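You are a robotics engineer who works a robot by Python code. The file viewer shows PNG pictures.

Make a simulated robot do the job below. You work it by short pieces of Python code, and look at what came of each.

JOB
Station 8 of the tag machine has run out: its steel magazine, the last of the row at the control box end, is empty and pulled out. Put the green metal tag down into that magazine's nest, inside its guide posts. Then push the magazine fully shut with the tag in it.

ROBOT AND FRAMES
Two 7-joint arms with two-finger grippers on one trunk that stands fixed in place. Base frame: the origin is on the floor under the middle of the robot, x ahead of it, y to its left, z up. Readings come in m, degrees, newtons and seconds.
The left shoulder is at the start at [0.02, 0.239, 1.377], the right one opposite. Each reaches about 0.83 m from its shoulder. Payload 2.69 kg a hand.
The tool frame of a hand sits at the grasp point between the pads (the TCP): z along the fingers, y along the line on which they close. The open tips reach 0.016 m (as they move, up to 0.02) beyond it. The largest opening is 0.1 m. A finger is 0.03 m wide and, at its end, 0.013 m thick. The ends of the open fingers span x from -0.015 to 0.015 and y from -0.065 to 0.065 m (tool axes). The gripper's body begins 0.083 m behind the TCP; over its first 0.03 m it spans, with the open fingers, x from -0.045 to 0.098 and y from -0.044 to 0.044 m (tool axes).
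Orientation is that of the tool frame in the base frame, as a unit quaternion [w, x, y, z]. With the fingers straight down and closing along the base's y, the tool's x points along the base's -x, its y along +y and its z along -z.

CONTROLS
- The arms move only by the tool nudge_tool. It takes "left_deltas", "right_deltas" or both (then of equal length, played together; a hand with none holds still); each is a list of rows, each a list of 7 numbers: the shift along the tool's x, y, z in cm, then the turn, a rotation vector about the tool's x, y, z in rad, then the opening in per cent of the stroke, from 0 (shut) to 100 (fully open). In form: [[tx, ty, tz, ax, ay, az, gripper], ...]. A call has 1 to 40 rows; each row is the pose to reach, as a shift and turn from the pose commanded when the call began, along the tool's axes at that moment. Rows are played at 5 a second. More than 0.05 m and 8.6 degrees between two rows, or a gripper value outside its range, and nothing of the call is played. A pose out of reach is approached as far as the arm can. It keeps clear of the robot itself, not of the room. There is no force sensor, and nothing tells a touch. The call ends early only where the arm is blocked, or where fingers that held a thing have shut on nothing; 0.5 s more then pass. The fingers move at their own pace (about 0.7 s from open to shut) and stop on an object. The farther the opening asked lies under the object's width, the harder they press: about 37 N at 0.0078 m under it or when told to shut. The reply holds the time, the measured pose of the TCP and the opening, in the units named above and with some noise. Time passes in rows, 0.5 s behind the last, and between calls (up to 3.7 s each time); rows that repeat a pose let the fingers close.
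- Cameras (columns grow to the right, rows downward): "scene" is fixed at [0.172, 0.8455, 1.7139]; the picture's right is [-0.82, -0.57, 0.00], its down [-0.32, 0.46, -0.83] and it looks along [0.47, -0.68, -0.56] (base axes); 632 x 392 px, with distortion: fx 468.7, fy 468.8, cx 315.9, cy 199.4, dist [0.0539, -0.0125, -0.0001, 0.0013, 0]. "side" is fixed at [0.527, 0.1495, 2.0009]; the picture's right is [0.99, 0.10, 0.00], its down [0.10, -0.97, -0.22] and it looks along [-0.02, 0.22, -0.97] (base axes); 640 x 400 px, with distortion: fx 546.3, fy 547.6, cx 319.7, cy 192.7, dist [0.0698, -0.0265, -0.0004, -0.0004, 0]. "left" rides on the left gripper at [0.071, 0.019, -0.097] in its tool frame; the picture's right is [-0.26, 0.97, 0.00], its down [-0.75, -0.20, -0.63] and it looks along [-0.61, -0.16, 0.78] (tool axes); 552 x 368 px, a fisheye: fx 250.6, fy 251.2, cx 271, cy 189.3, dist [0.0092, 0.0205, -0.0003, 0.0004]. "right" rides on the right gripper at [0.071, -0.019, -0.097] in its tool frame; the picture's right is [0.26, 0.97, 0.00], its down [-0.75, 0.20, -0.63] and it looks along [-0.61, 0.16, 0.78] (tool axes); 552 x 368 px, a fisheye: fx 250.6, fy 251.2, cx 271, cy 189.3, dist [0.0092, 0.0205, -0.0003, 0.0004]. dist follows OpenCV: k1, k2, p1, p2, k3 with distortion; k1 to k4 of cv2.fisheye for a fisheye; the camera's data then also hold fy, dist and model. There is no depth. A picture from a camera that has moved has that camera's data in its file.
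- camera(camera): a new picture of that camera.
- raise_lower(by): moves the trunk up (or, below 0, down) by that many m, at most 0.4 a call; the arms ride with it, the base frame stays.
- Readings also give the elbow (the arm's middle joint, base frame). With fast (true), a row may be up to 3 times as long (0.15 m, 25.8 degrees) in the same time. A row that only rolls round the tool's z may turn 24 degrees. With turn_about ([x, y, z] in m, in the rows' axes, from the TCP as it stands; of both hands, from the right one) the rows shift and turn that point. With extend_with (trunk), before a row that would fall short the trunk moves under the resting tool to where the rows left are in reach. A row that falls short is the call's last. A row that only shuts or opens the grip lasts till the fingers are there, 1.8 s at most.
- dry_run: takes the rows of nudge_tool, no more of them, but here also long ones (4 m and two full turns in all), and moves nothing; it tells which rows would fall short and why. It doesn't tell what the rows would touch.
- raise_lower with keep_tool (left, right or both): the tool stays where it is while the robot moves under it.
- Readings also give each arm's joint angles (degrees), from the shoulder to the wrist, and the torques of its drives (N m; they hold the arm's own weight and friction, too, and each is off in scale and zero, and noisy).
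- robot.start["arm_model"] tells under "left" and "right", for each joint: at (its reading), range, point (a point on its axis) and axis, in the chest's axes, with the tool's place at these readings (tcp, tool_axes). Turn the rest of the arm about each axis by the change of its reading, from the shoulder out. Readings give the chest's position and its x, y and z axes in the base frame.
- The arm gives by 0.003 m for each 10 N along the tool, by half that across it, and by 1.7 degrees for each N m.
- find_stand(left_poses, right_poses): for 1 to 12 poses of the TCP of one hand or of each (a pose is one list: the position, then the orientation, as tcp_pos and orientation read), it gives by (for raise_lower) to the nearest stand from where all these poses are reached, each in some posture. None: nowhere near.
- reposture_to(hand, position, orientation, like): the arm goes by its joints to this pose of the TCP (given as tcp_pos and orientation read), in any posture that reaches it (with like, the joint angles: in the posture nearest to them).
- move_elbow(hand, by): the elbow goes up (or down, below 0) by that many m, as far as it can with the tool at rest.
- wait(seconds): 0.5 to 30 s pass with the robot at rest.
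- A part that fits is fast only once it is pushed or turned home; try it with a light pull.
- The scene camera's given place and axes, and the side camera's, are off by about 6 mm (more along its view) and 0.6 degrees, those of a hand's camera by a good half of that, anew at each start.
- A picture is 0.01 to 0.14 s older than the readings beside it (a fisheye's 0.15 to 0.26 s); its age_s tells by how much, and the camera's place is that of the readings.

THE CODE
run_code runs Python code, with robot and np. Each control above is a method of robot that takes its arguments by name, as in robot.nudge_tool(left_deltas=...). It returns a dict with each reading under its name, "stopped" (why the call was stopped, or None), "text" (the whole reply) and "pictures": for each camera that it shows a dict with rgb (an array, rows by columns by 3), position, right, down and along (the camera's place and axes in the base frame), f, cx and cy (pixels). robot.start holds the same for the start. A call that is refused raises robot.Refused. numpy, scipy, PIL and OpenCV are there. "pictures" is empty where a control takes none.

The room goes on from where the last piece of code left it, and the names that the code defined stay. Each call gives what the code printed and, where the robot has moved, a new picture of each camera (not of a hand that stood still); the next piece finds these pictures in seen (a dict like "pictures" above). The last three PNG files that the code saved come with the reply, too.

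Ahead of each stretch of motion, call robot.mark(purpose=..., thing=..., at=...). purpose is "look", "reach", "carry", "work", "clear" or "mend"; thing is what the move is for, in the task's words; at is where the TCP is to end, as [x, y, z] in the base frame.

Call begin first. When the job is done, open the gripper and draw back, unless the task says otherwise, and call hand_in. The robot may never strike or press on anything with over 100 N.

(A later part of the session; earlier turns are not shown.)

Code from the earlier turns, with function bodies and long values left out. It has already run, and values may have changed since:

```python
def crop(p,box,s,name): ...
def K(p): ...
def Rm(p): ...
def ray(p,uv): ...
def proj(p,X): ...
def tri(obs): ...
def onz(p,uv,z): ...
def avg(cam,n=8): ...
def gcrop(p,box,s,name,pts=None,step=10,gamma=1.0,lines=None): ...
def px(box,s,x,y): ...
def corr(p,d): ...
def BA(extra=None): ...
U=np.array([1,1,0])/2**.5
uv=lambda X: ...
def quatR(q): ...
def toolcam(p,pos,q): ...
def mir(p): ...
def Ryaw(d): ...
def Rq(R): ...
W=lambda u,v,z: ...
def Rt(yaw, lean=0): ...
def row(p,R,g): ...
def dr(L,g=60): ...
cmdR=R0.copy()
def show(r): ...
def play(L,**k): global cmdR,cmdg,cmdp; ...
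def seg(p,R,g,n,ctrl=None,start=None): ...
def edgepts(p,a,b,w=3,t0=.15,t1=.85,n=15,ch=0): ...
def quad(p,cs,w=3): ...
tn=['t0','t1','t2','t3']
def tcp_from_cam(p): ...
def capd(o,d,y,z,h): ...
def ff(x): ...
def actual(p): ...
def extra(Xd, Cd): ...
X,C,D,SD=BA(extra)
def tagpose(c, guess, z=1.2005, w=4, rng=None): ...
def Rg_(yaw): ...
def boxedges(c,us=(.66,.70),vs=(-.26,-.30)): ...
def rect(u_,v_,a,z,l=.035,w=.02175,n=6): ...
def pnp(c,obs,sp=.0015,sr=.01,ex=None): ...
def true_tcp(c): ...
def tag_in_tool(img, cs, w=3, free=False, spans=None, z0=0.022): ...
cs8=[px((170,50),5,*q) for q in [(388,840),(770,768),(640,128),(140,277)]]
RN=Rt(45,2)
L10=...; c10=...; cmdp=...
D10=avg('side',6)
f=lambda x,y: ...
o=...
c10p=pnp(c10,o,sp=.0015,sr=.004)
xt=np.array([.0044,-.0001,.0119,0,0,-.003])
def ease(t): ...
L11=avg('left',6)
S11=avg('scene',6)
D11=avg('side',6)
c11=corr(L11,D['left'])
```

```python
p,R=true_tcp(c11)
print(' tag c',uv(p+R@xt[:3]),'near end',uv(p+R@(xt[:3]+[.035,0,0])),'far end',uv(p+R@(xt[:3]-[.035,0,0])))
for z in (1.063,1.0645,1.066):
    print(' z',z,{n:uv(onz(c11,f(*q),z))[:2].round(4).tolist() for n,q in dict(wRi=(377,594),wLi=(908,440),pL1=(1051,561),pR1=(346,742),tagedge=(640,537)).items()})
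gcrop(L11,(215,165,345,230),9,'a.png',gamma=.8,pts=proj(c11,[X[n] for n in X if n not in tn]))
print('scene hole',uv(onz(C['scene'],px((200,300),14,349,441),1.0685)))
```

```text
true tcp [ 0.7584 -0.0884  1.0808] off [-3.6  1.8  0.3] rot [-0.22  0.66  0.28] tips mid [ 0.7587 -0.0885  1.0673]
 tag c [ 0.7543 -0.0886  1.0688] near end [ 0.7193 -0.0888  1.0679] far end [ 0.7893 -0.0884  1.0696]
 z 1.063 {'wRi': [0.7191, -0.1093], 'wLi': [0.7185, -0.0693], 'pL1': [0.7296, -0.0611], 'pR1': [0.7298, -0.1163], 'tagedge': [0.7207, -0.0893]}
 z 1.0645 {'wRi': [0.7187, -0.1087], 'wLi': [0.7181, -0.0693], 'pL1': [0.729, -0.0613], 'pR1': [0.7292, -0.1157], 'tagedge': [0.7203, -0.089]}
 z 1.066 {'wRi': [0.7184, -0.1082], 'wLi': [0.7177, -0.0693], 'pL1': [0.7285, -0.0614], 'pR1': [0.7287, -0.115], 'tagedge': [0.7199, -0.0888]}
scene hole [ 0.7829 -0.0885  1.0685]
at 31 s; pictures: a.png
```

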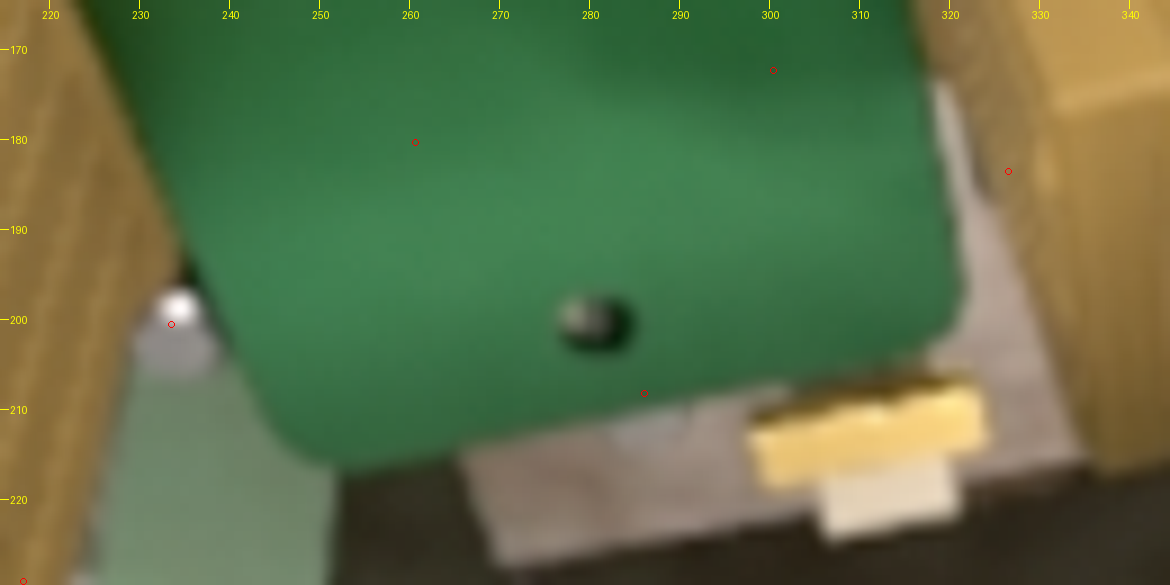

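```python
r=play(seg(cmdp+W(.001,0,-.0235),cmdR,38,9,ctrl=[cmdp+W(.0015,0,-.006)]))
L12=avg('left',6);S12=avg('scene',6);actual(L12)
c12=corr(L12,D['left']);p,R=true_tcp(c12)
print(' tag c',uv(p+R@xt[:3]))
gcrop(L12,(160,40,380,250),5,'a.png',gamma=.8,pts=proj(c12,[X[n] for n in X if n not in tn]))
gcrop(S12,(200,305,285,370),14,'b.png',gamma=.8,lines=[proj(C['scene'],rect(.7555,-.0893,0,1.0443))])
```

```text
t 33.0 stop None uvz [ 0.7572 -0.0899  1.0569] err mm [-5.8  0.3 -0.1] rot err(uvz) deg [-0.14  1.07  0.28] w 0.0438
  q [111.8, 18.3, -16.4, 40.9, 9.4, -68.4, 19.1] tau [13.09, -2.83, -0.73, -2.2, 0.05, -0.09, -0.01] chest [0.0215, 0.0004, 1.2588] [0.0171, -0.0001, 0.9999]
cam-tcp [ 0.7596 -0.089   1.0577] off mm [-3.4  1.2  0.7] rot [-0.03  0.9   0.24]
true tcp [ 0.7596 -0.089   1.0577] off [-3.4  1.2  0.7] rot [-0.03  0.9   0.24] tips mid [ 0.7599 -0.089   1.0442]
 tag c [ 0.7554 -0.0891  1.0457]
at 33 s; pictures: scene, left, side, a.png, b.png
```

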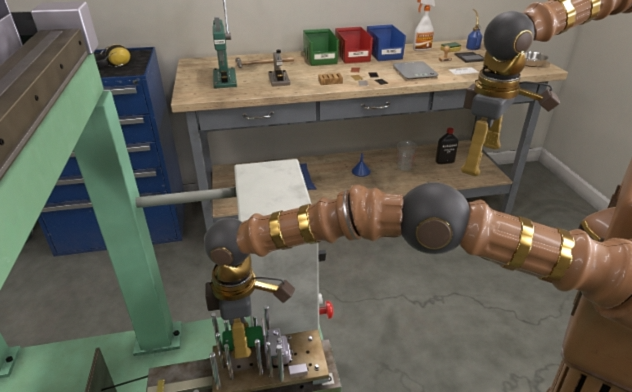

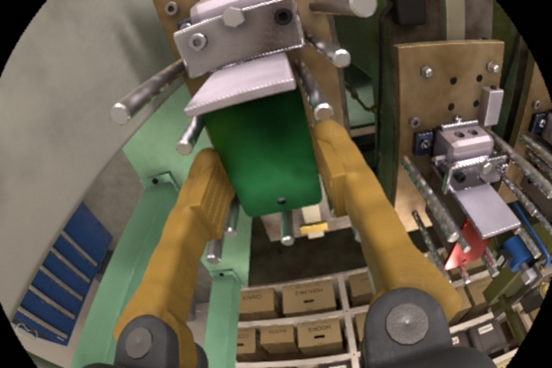

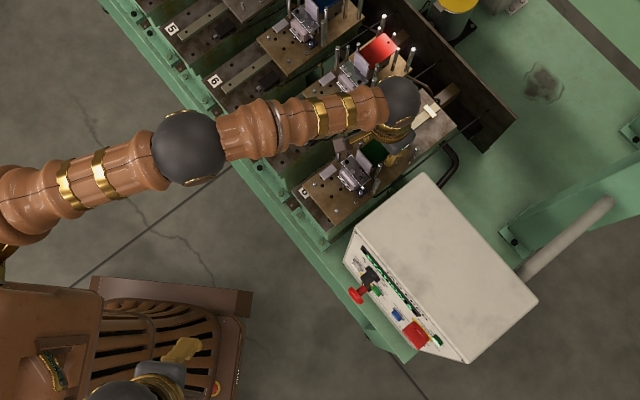

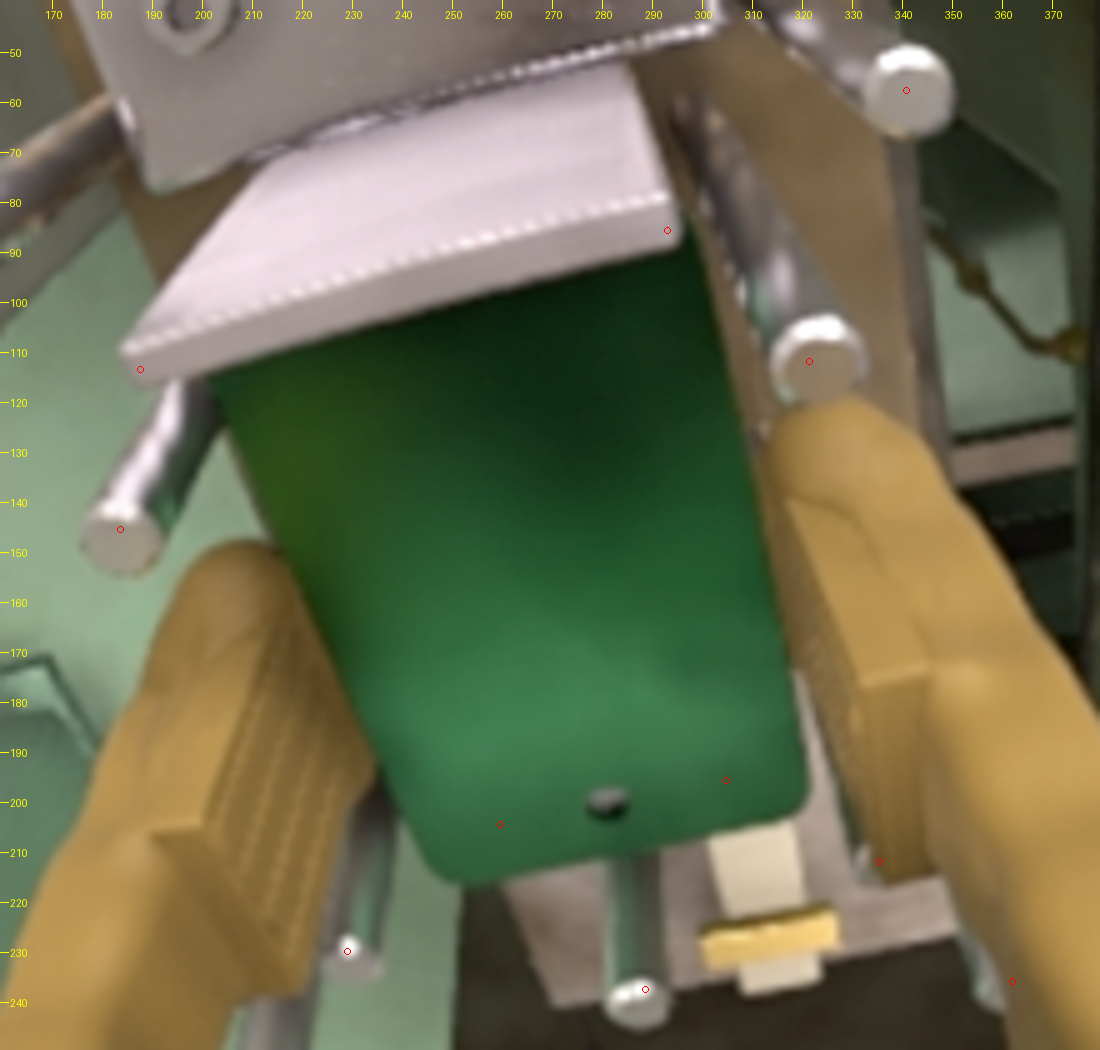

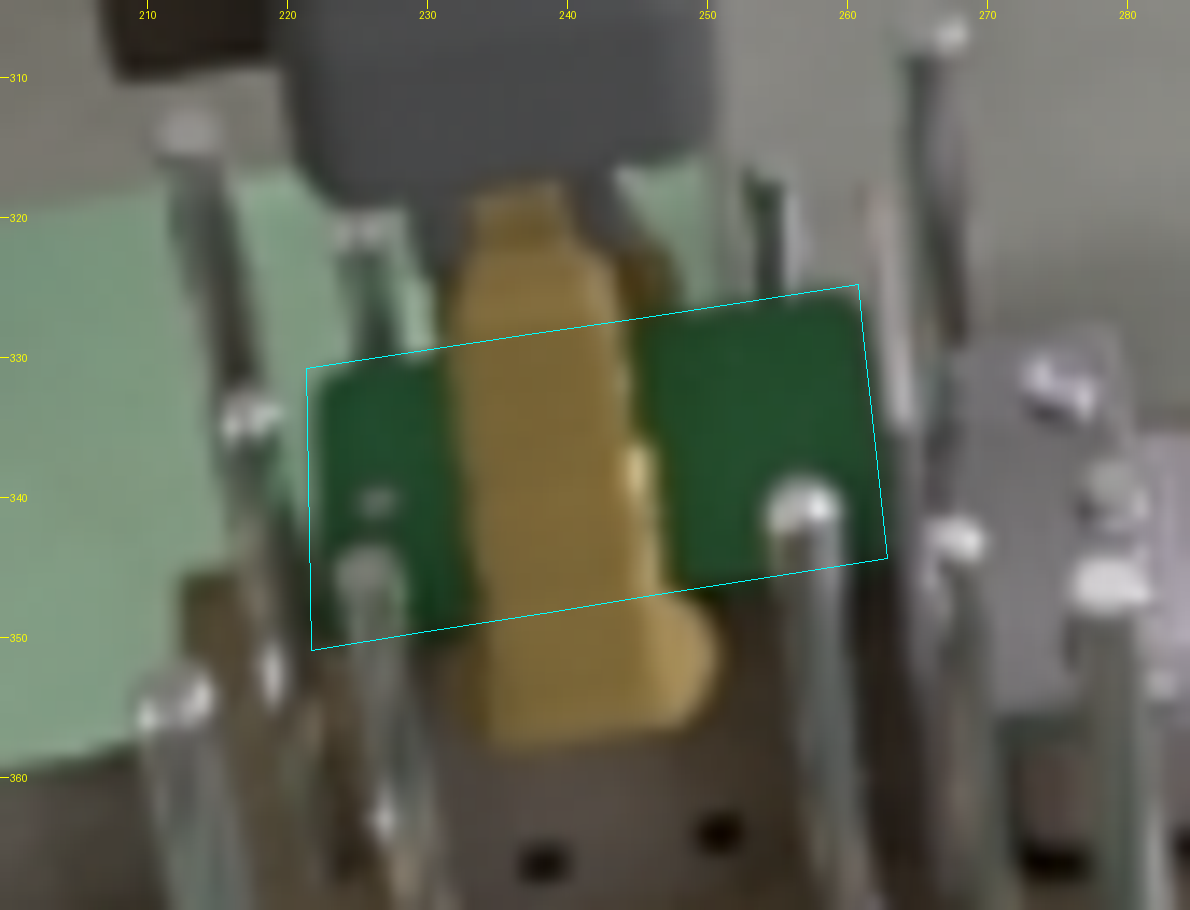

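```python
R12=avg('right',6)
gcrop(L12,(385,30,515,200),6,'a.png',gamma=.9)
gcrop(L10,(365,20,495,190),6,'b.png',gamma=.9)
gcrop(R12,(370,140,490,260),9,'c.png',gamma=.9,pts=proj(corr(R12,D['right']),[X[n] for n in ['h1','h2','h3','7h1','7h2','7h3']]))
```

```text
at 33 s; pictures: a.png, b.png, c.png
```

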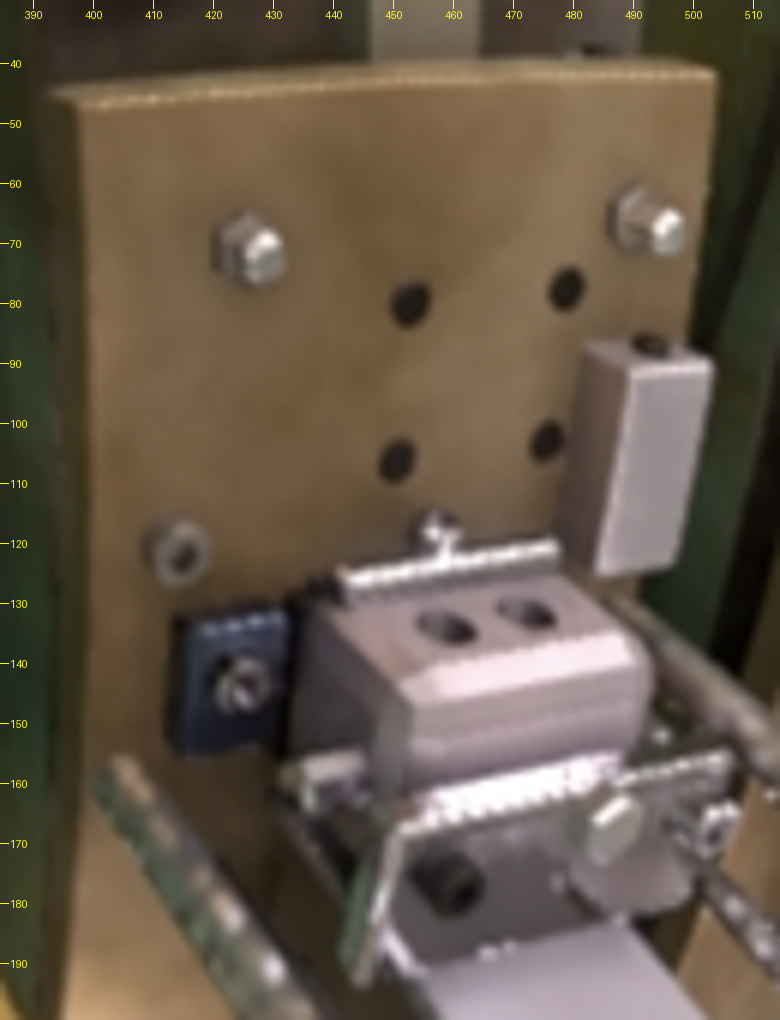

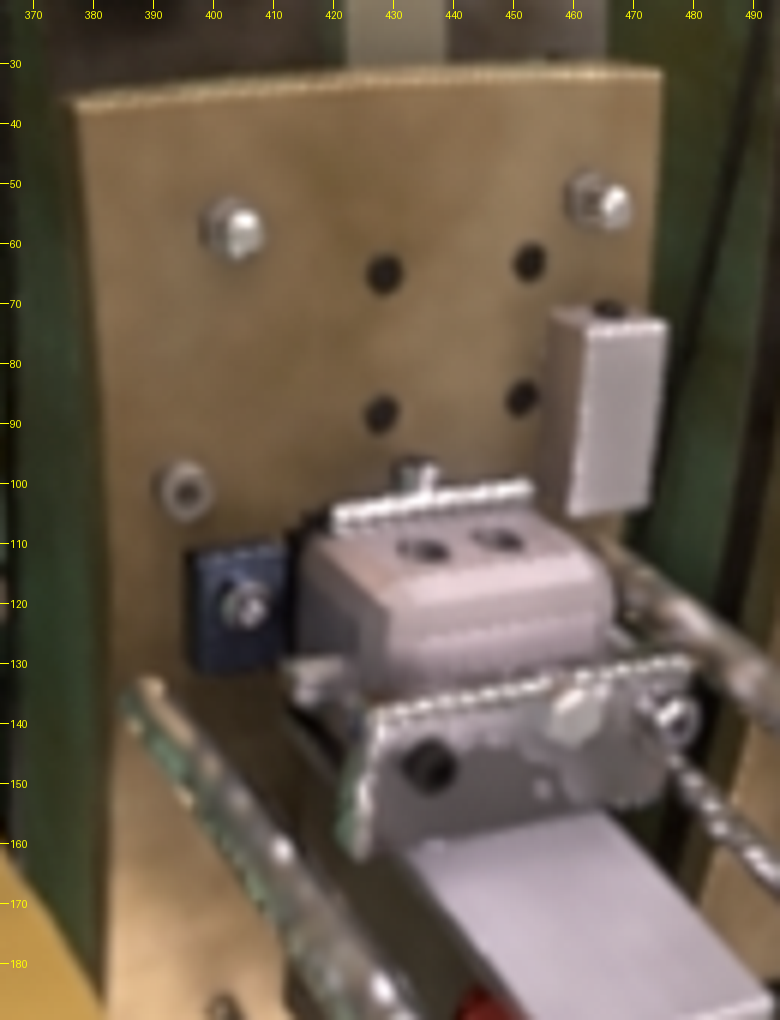

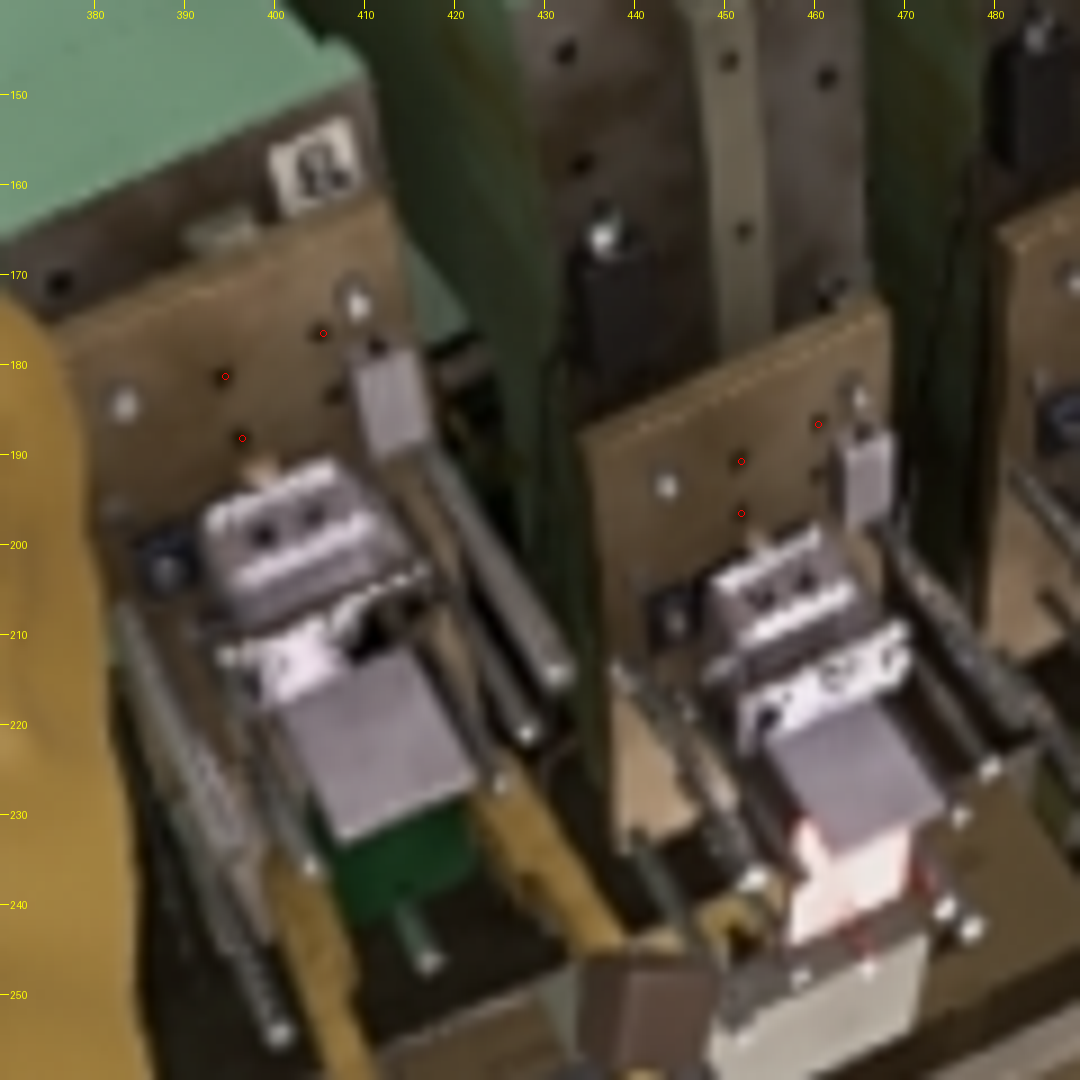

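```python
fa=lambda x,y:np.array(px((385,30),6,x,y));fb=lambda x,y:np.array(px((365,20),6,x,y));fc=lambda x,y:np.array(px((370,140),9,x,y))
g5=lambda x,y:px((160,40),5,x,y)
c12p=pnp(c12,{'7h1':fa(410,304),'7h2':fa(566,288),'7h3':fa(397,461),'pL1':g5(818,360),'pR1':g5(123,541),'pL0':g5(909,92),'pE':g5(639,1004)},sr=.004)
cr=corr(R12,D['right'])
for n,(a,b,c) in dict(port1=((448,627),(424,550),(762,599)),port2=((527,613),(498,541),(805,580)),barR=((345,582),(335,519),(712,586)),barL=((556,548),(531,488),(820,534)),topR=((412,702),(390,608),(750,643)),topL=((645,660),(607,577),(852,598)),plR=((403,830),(377,716),(742,705)),plL=((728,757),(688,663),(903,625)),knob=((436,517),(415,462),(755,535))).items():
    q,e=tri([(c12p,fa(*a)),(c10p,fb(*b)),(cr,fc(*c))]);print(n,uv(q),'on 8:',uv(q)-[.12,.15,0],e)
print('8 ports',[uv(onz(cr,fc(*q),1.006)) for q in [(264,536),(313,516)]])
for ln in (10,15,20,25):
    print(ln,robot.dry_run(left_deltas=[row(W(.76,-.091,1.11),RN,56),row(W(.64,-.091,1.1),Rt(45,ln),0),row(W(.64,-.091,1.015),Rt(45,ln),0),row(W(.79,-.091,1.015),Rt(45,ln),0)])['text'][:130])
```

```text
pnp [-0.0004 -0.0005  0.0007  0.0013 -0.0003  0.0087] res {'7h1': [0.2, -0.2], '7h2': [-0.1, 0.3], '7h3': [-0.1, 0.3], 'pL1': [-0.8, 1.0], 'pR1': [-0.4, -0.2], 'pL0': [0.3, -0.1], 'pE': [2.7, -1.5]}
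port1 [0.7961 0.0527 0.9982] on 8: [ 0.6761 -0.0973  0.9982] [array([-0.3, -0.2]), array([-0.1, -0. ]), array([0.1, 0. ])]
port2 [0.797  0.0678 0.9975] on 8: [ 0.677  -0.0822  0.9975] [array([0.1, 0.1]), array([0.3, 0. ]), array([-0.2, -0.1])]
barR [0.7932 0.0413 0.9885] on 8: [ 0.6732 -0.1087  0.9885] [array([-0.5,  0.3]), array([-0.9, -0.5]), array([0.4, 0. ])]
barL [0.7935 0.0799 0.988 ] on 8: [ 0.6735 -0.0701  0.988 ] [array([-0.1, -0.2]), array([-0.3, -0.1]), array([0.1, 0. ])]
topR [0.8004 0.0423 1.0068] on 8: [ 0.6804 -0.1077  1.0068] [array([ 0.5, -0.2]), array([0.4, 0.4]), array([-0.3, -0.1])]
topL [0.7974 0.0777 1.0116] on 8: [ 0.6774 -0.0723  1.0116] [array([-0.2, -0.2]), array([-0.7, -0.3]), array([0.3, 0.1])]
plR [0.8083 0.0326 1.0206] on 8: [ 0.6883 -0.1174  1.0206] [array([-0.3, -0. ]), array([ 0.3, -0.1]), array([-0., -0.])]
plL [0.81   0.0915 1.0195] on 8: [ 0.69   -0.0585  1.0195] [array([-0.1, -0.2]), array([-0.1, -0. ]), array([0.1, 0. ])]
knob [0.7893 0.0609 0.9814] on 8: [ 0.6693 -0.0891  0.9814] [array([-0.9, -0.3]), array([-0.4, -0.2]), array([0.4, 0.1])]
8 ports [array([ 0.6672, -0.0989,  1.006 ]), array([ 0.6678, -0.085 ,  1.006 ])]
10 every row is in reach
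15 every row is in reach
20 every row is in reach
25 every row is in reach
at 33 s; pictures: scene, side
```

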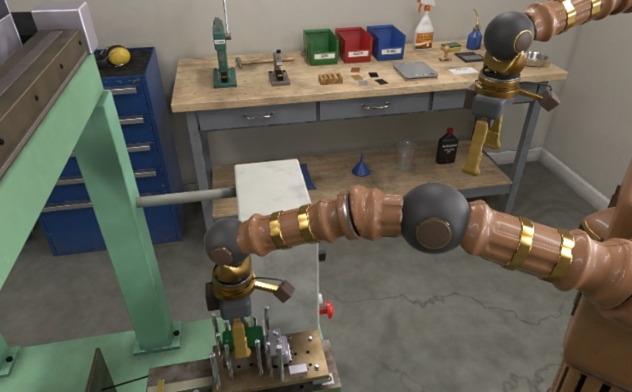

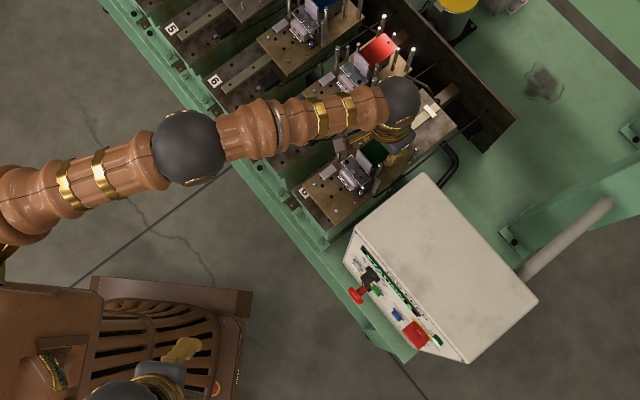

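```python
def ease(t): return .4*t+.6*(3*t*t-2*t**3)
RP=Rt(45,25)
robot.mark(purpose='clear',thing='green metal tag',at=list(W(.76,-.089,1.095)))
L=[(cmdp,cmdR,47),(cmdp,cmdR,56)]+[(cmdp+W(du,0,dz),cmdR,56) for du,dz in [(0,.001),(-.001,.005),(-.002,.013),(-.003,.025),(-.003,.04)]]
r=play(L)
if r['stopped'] is None and r['left_width']>.052:
    L=seg(W(.640,-.0908,1.0045),RP,0,17,ctrl=[W(.745,-.0905,1.125),W(.625,-.0905,1.14),W(.622,-.0908,1.06)])
    L=[(p,R,max(0,56-6*(i+1))) for i,(p,R,g) in enumerate(L)]
    print(np.array([uv(x[0])[[0,2]] for x in L]).round(3).tolist())
    robot.mark(purpose='reach',thing='magazine of station 8',at=list(W(.638,-.089,1.005)))
    r=play(L)
    L13=avg('left',6);S13=avg('scene',6);D13=avg('side',4);actual(L13)
    c13=corr(L13,D['left'])
    gcrop(L13,(160,60,380,300),5,'a.png',gamma=.8,pts=proj(c13,[X[n] for n in X if n not in tn]))
    gcrop(S13,(200,295,345,392),9,'b.png',gamma=.8,lines=[proj(C['scene'],rect(.7555,-.0893,0,1.0443))])
```

```text
t 35.2 stop None uvz [ 0.7575 -0.0883  1.0965] err mm [-2.5  1.9 -0.5] rot err(uvz) deg [-0.12  0.81 -0.08] w 0.056
  q [115.8, 17.9, -17.3, 40.9, 8.5, -72.0, 19.2] tau [14.3, -2.5, -0.87, -3.65, -0.03, -0.04, -0.01] chest [0.0217, 0.0007, 1.2587] [0.0173, 0.0001, 0.9999]
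[[0.758, 1.1], [0.753, 1.104], [0.745, 1.109], [0.734, 1.113], [0.72, 1.116], [0.704, 1.116], [0.687, 1.114], [0.671, 1.109], [0.657, 1.1], [0.646, 1.089], [0.639, 1.076], [0.634, 1.061], [0.633, 1.046], [0.634, 1.032], [0.636, 1.021], [0.638, 1.011], [0.64, 1.004]]
t 39.7 stop None uvz [ 0.6369 -0.0904  1.0053] err mm [-3.1  0.4  0.8] rot err(uvz) deg [-0.18  0.34 -0.15] w 0.0
  q [129.5, -2.9, -18.1, 104.8, 10.6, -5.5, 27.9] tau [12.68, -0.85, -3.09, -2.14, -0.1, 0.23, -0.02] chest [0.0217, 0.0006, 1.2587] [0.0173, 0.0001, 0.9999]
cam-tcp [ 0.6374 -0.0897  1.0045] off mm [-2.6  1.1 -0. ] rot [-0.26  0.29 -0.15]
at 40 s; pictures: scene, left, side, a.png, b.png
```

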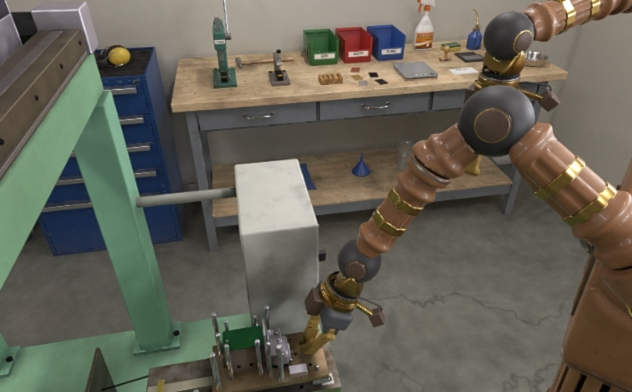

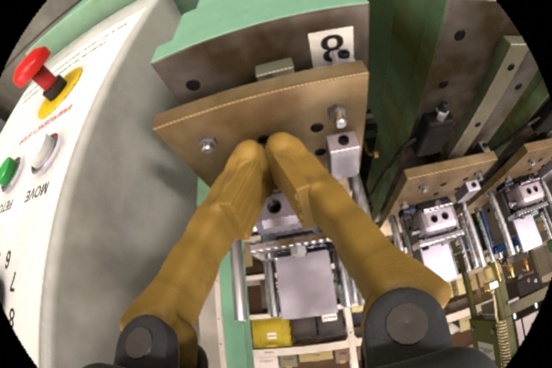

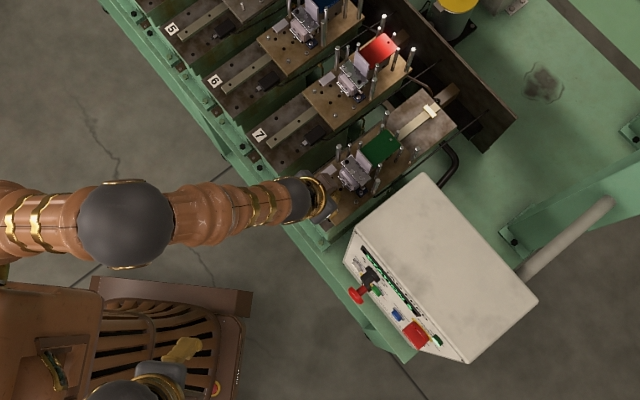

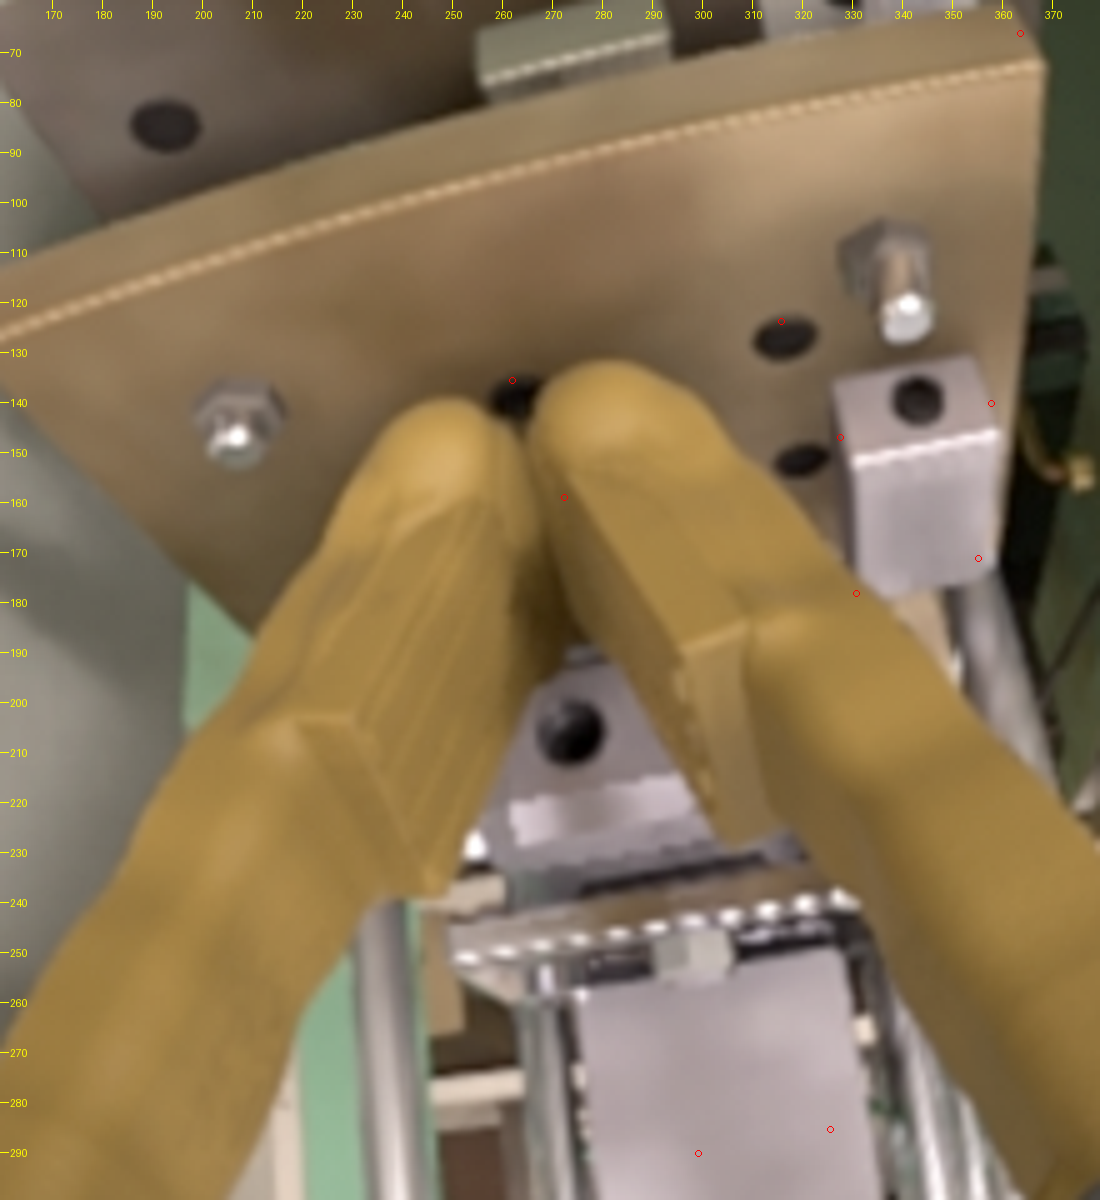

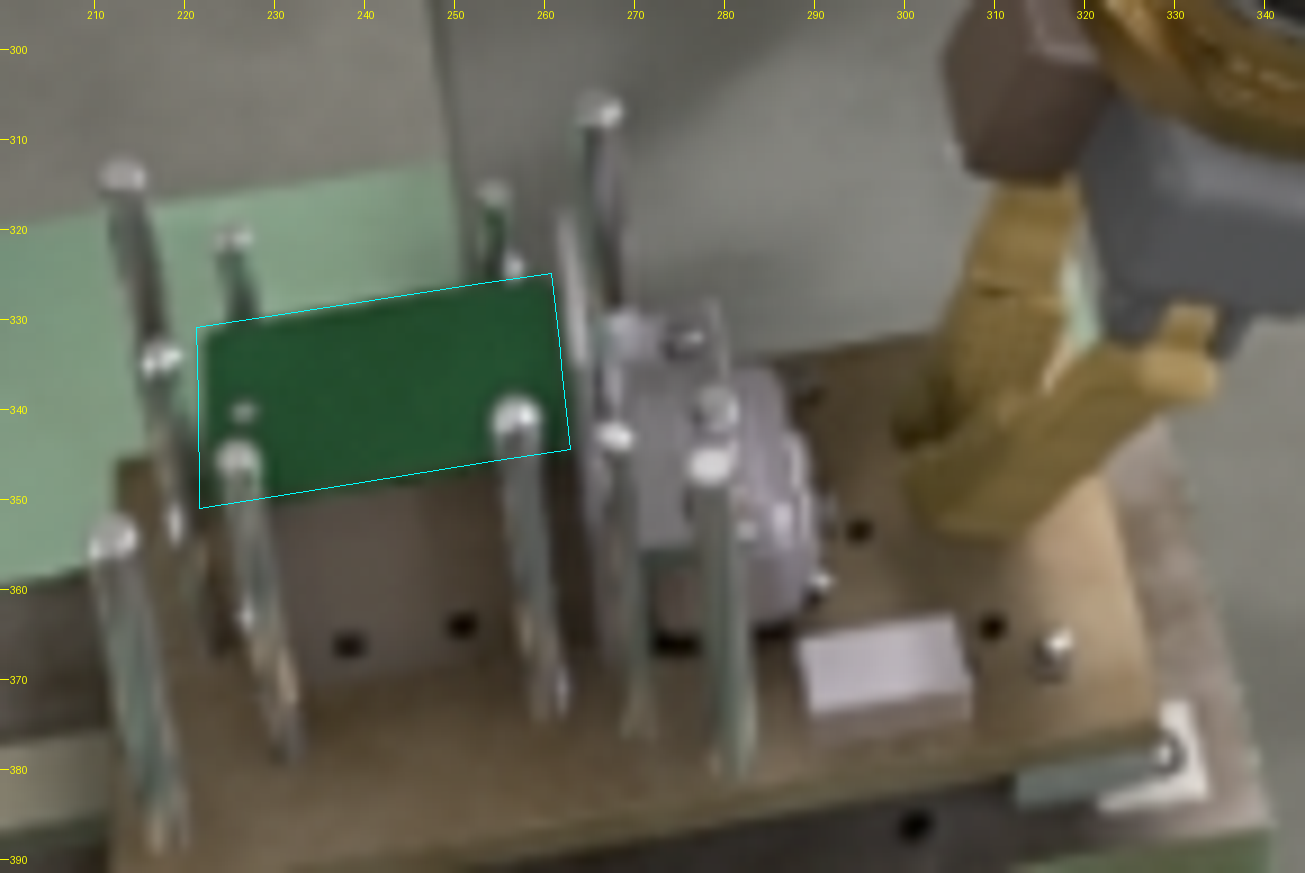

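```python
robot.mark(purpose='work',thing='magazine of station 8: push it shut',at=list(W(.777,-.089,1.005)))
r=play(seg(W(.769,-.0905,1.0045),RP,0,18))
L14=avg('left',6);S14=avg('scene',6);D14=avg('side',6);actual(L14)
c14=corr(L14,D['left'])
mag=['TL1','pL0','pL1','pL2','TL2','pE','pR2','TR2','pR1','TR1','cNR','cNL']
gcrop(D14,(340,55,480,200),7,'a.png',gamma=.7,pts=proj(C['side'],[X[n]+.12*U for n in mag]))
gcrop(S14,(125,300,285,392),8,'b.png',gamma=.8,pts=proj(C['scene'],[X[n]+.12*U for n in mag]))
```

```text
t 43.7 stop None uvz [ 0.7654 -0.0908  1.005 ] err mm [-3.6 -0.3  0.5] rot err(uvz) deg [-0.08  0.3  -0.13] w 0.0
  q [117.3, 9.2, -21.2, 71.8, 7.9, -23.4, 23.4] tau [14.03, -1.73, -3.38, -3.39, -0.2, 0.44, -0.06] chest [0.0217, 0.0005, 1.2587] [0.0173, -0.0001, 0.9998]
cam-tcp [ 0.7665 -0.0893  1.0051] off mm [-2.5  1.2  0.6] rot [-0.19  0.42 -0.17]
at 44 s; pictures: scene, left, side, a.png, b.png
```

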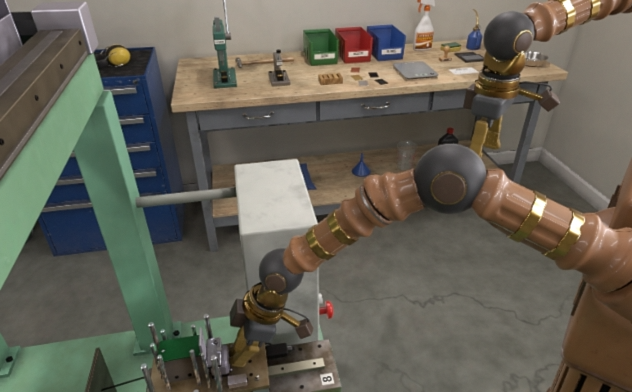

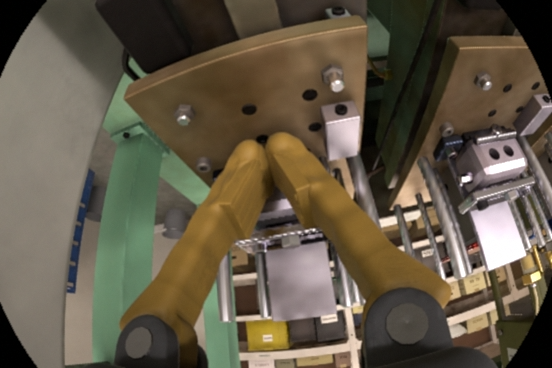

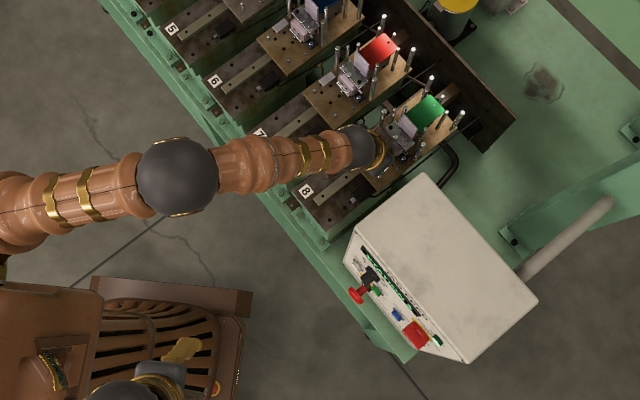

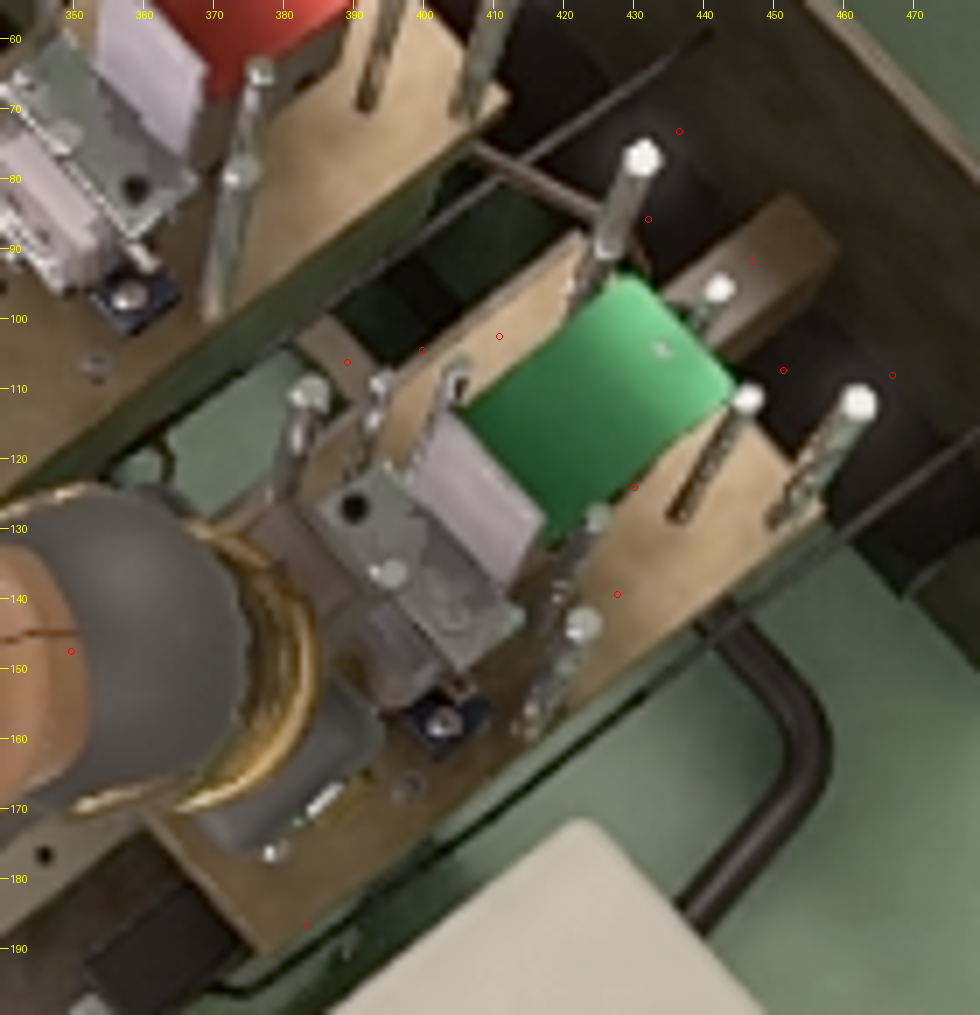

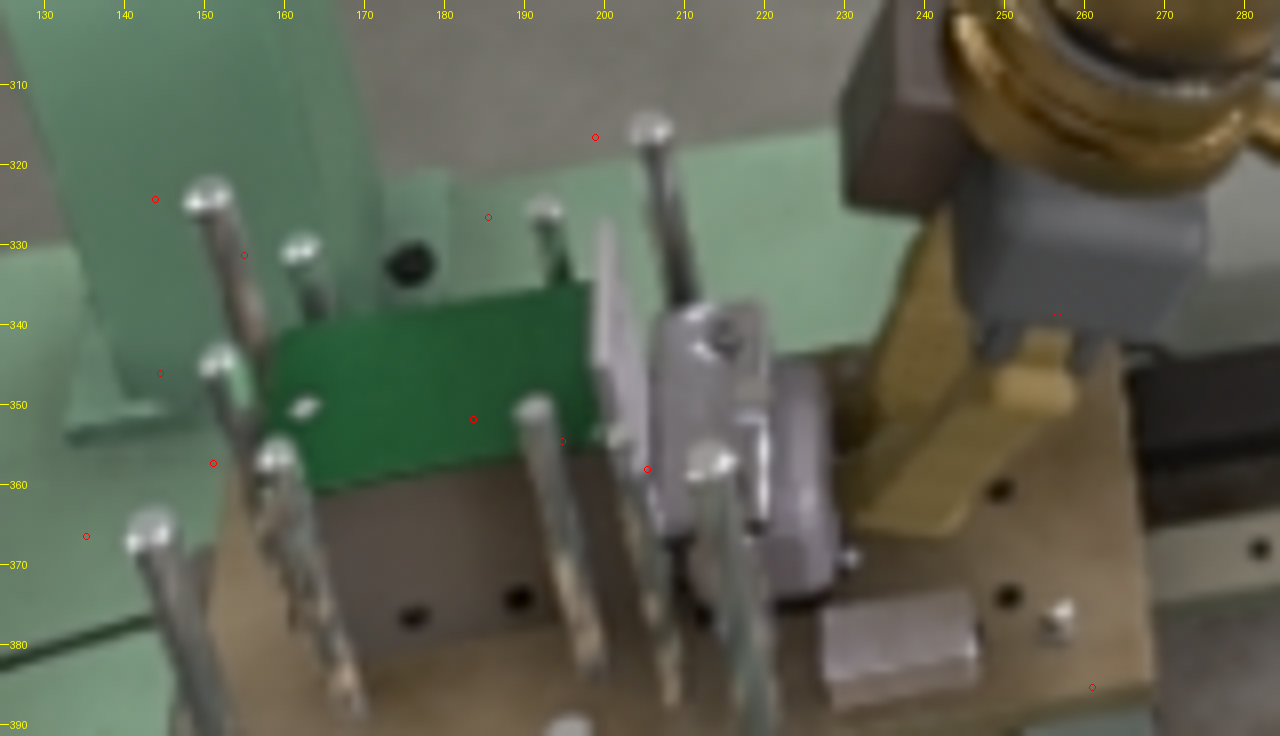

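```python
r=play(seg(W(.7865,-.0905,1.0045),RP,0,7))
L15=avg('left',6);S15=avg('scene',6);D15=avg('side',6);actual(L15)
gcrop(D15,(340,55,480,200),7,'a.png',gamma=.7,pts=proj(C['side'],[X[n]+.12*U for n in mag]))
gcrop(S15,(125,300,285,392),8,'b.png',gamma=.8,pts=proj(C['scene'],[X[n]+.12*U for n in mag+['h1','h2']]))
```

```text
t 45.5 stop None uvz [ 0.7781 -0.088   1.0041] err mm [-8.4  2.5 -0.4] rot err(uvz) deg [-0.11  0.82 -0.18] w 0.0
  q [115.1, 10.9, -21.1, 66.6, 7.8, -26.5, 22.9] tau [16.2, -0.75, -5.97, -6.27, -0.53, 2.05, -0.04] chest [0.02, -0.0016, 1.2578] [0.0162, -0.0009, 0.9999]
cam-tcp [ 0.7799 -0.0864  1.0051] off mm [-6.6  4.1  0.6] rot [ 0.04  0.67 -0.01]
at 45 s; pictures: scene, left, side, a.png, b.png
```

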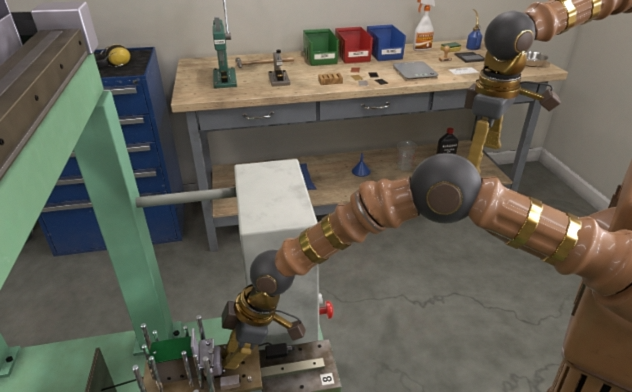

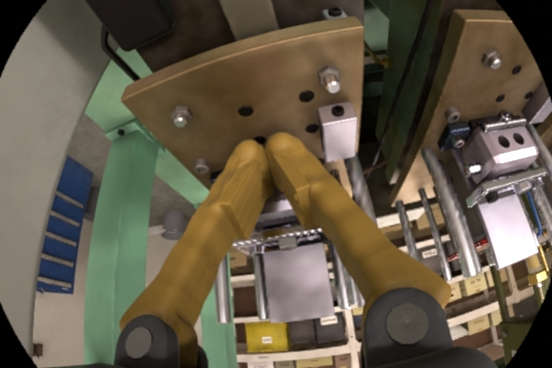

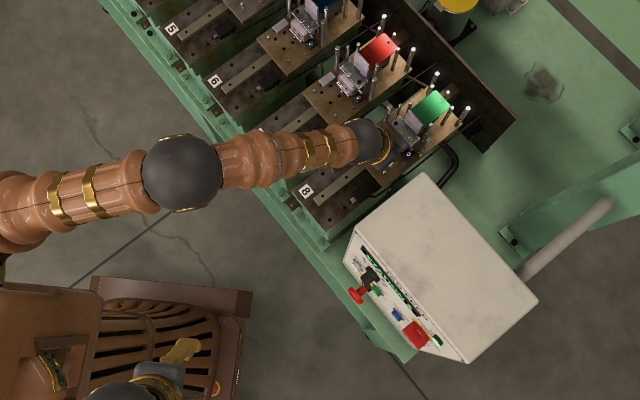

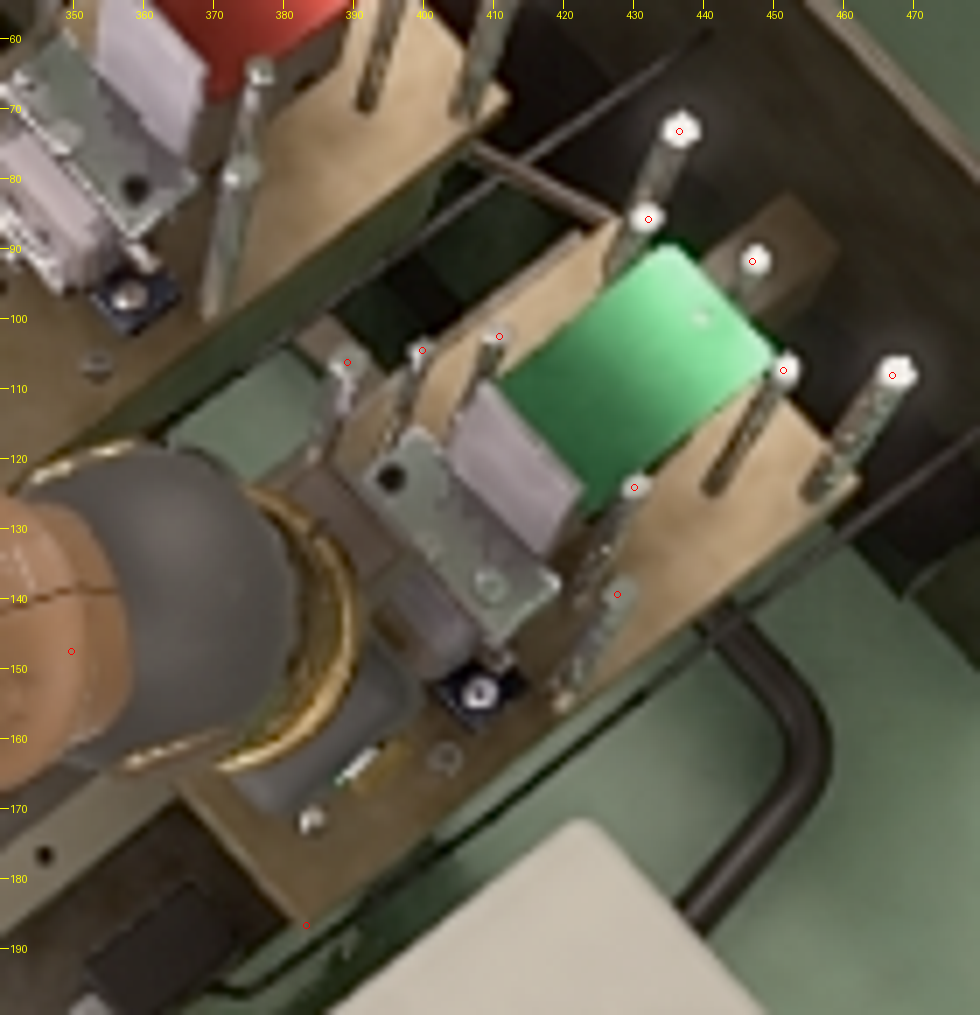

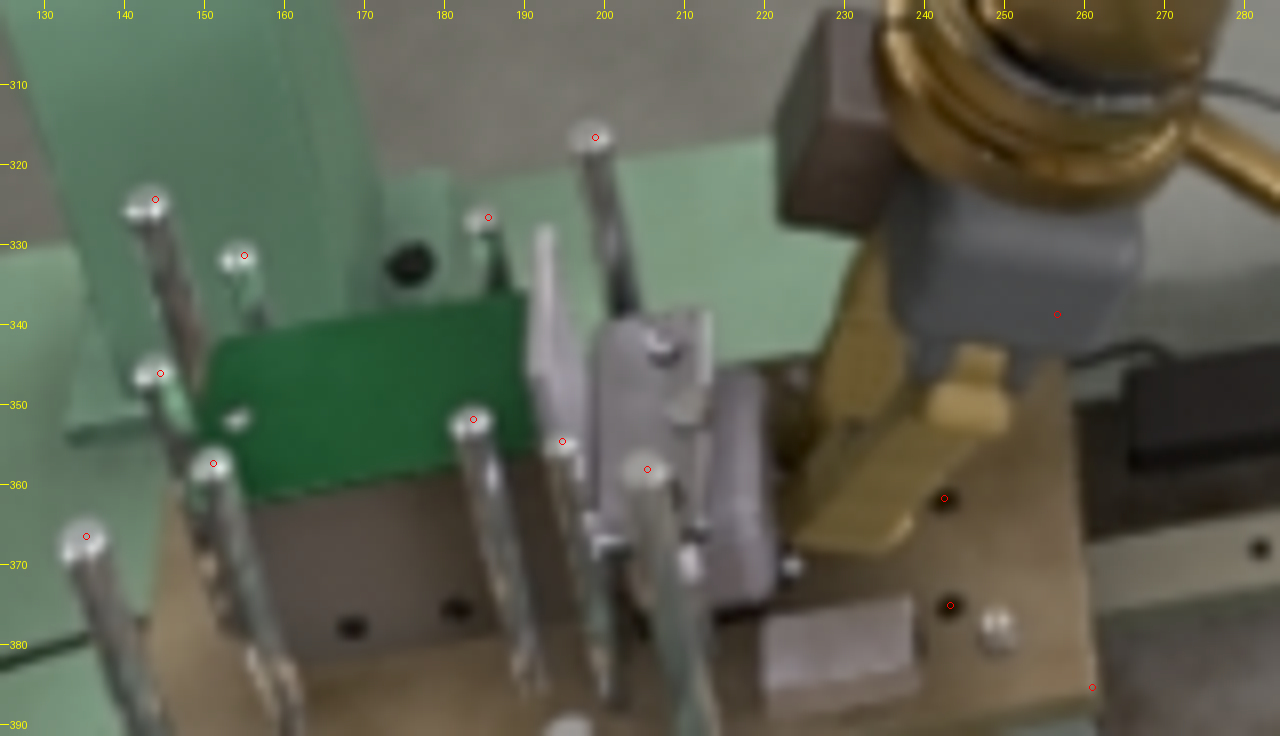

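```python
end=W(.56,-.02,1.14)
L=seg(end,Rt(45,20),100,14,ctrl=[W(.71,-.0905,1.01),W(.64,-.07,1.10)])
L=[(p,R,float(np.clip((i-4)*12.5,0,100))) for i,(p,R,g) in enumerate(L)]
t=robot.dry_run(left_deltas=[row(*x) for x in L])['text'];print(t)
if 'every row' in t:
    robot.mark(purpose='clear',thing='magazine of station 8',at=list(end))
    r=play(L)
S16=avg('scene',6);D16=avg('side',6);R16=avg('right',4)
gcrop(D16,(290,15,480,215),5,'a.png',gamma=.7,pts=proj(C['side'],[X[n]+.12*U for n in mag+['h1','h2','h3']]))
gcrop(S16,(125,300,285,392),8,'b.png',gamma=.8,pts=proj(C['scene'],[X[n]+.12*U for n in mag+['h1','h2','h3']]),lines=[proj(C['scene'],rect(.8755,-.0893,0,1.0443))])
gcrop(R16,(245,130,490,330),4,'c.png')
```

```text
every row is in reach
t 48.7 stop None uvz [ 0.5571 -0.0199  1.1394] err mm [-2.9  0.1 -0.6] rot err(uvz) deg [-0.1  -0.15 -0.12] w 0.1
  q [160.3, -4.5, -21.4, 125.6, 7.1, -18.5, 21.5] tau [8.35, -2.06, -1.92, -2.53, -0.05, 0.23, -0.03] chest [0.0212, 0.0003, 1.2581] [0.0171, 0.0, 0.9999]
at 49 s; pictures: scene, left, side, a.png, b.png, c.png
```

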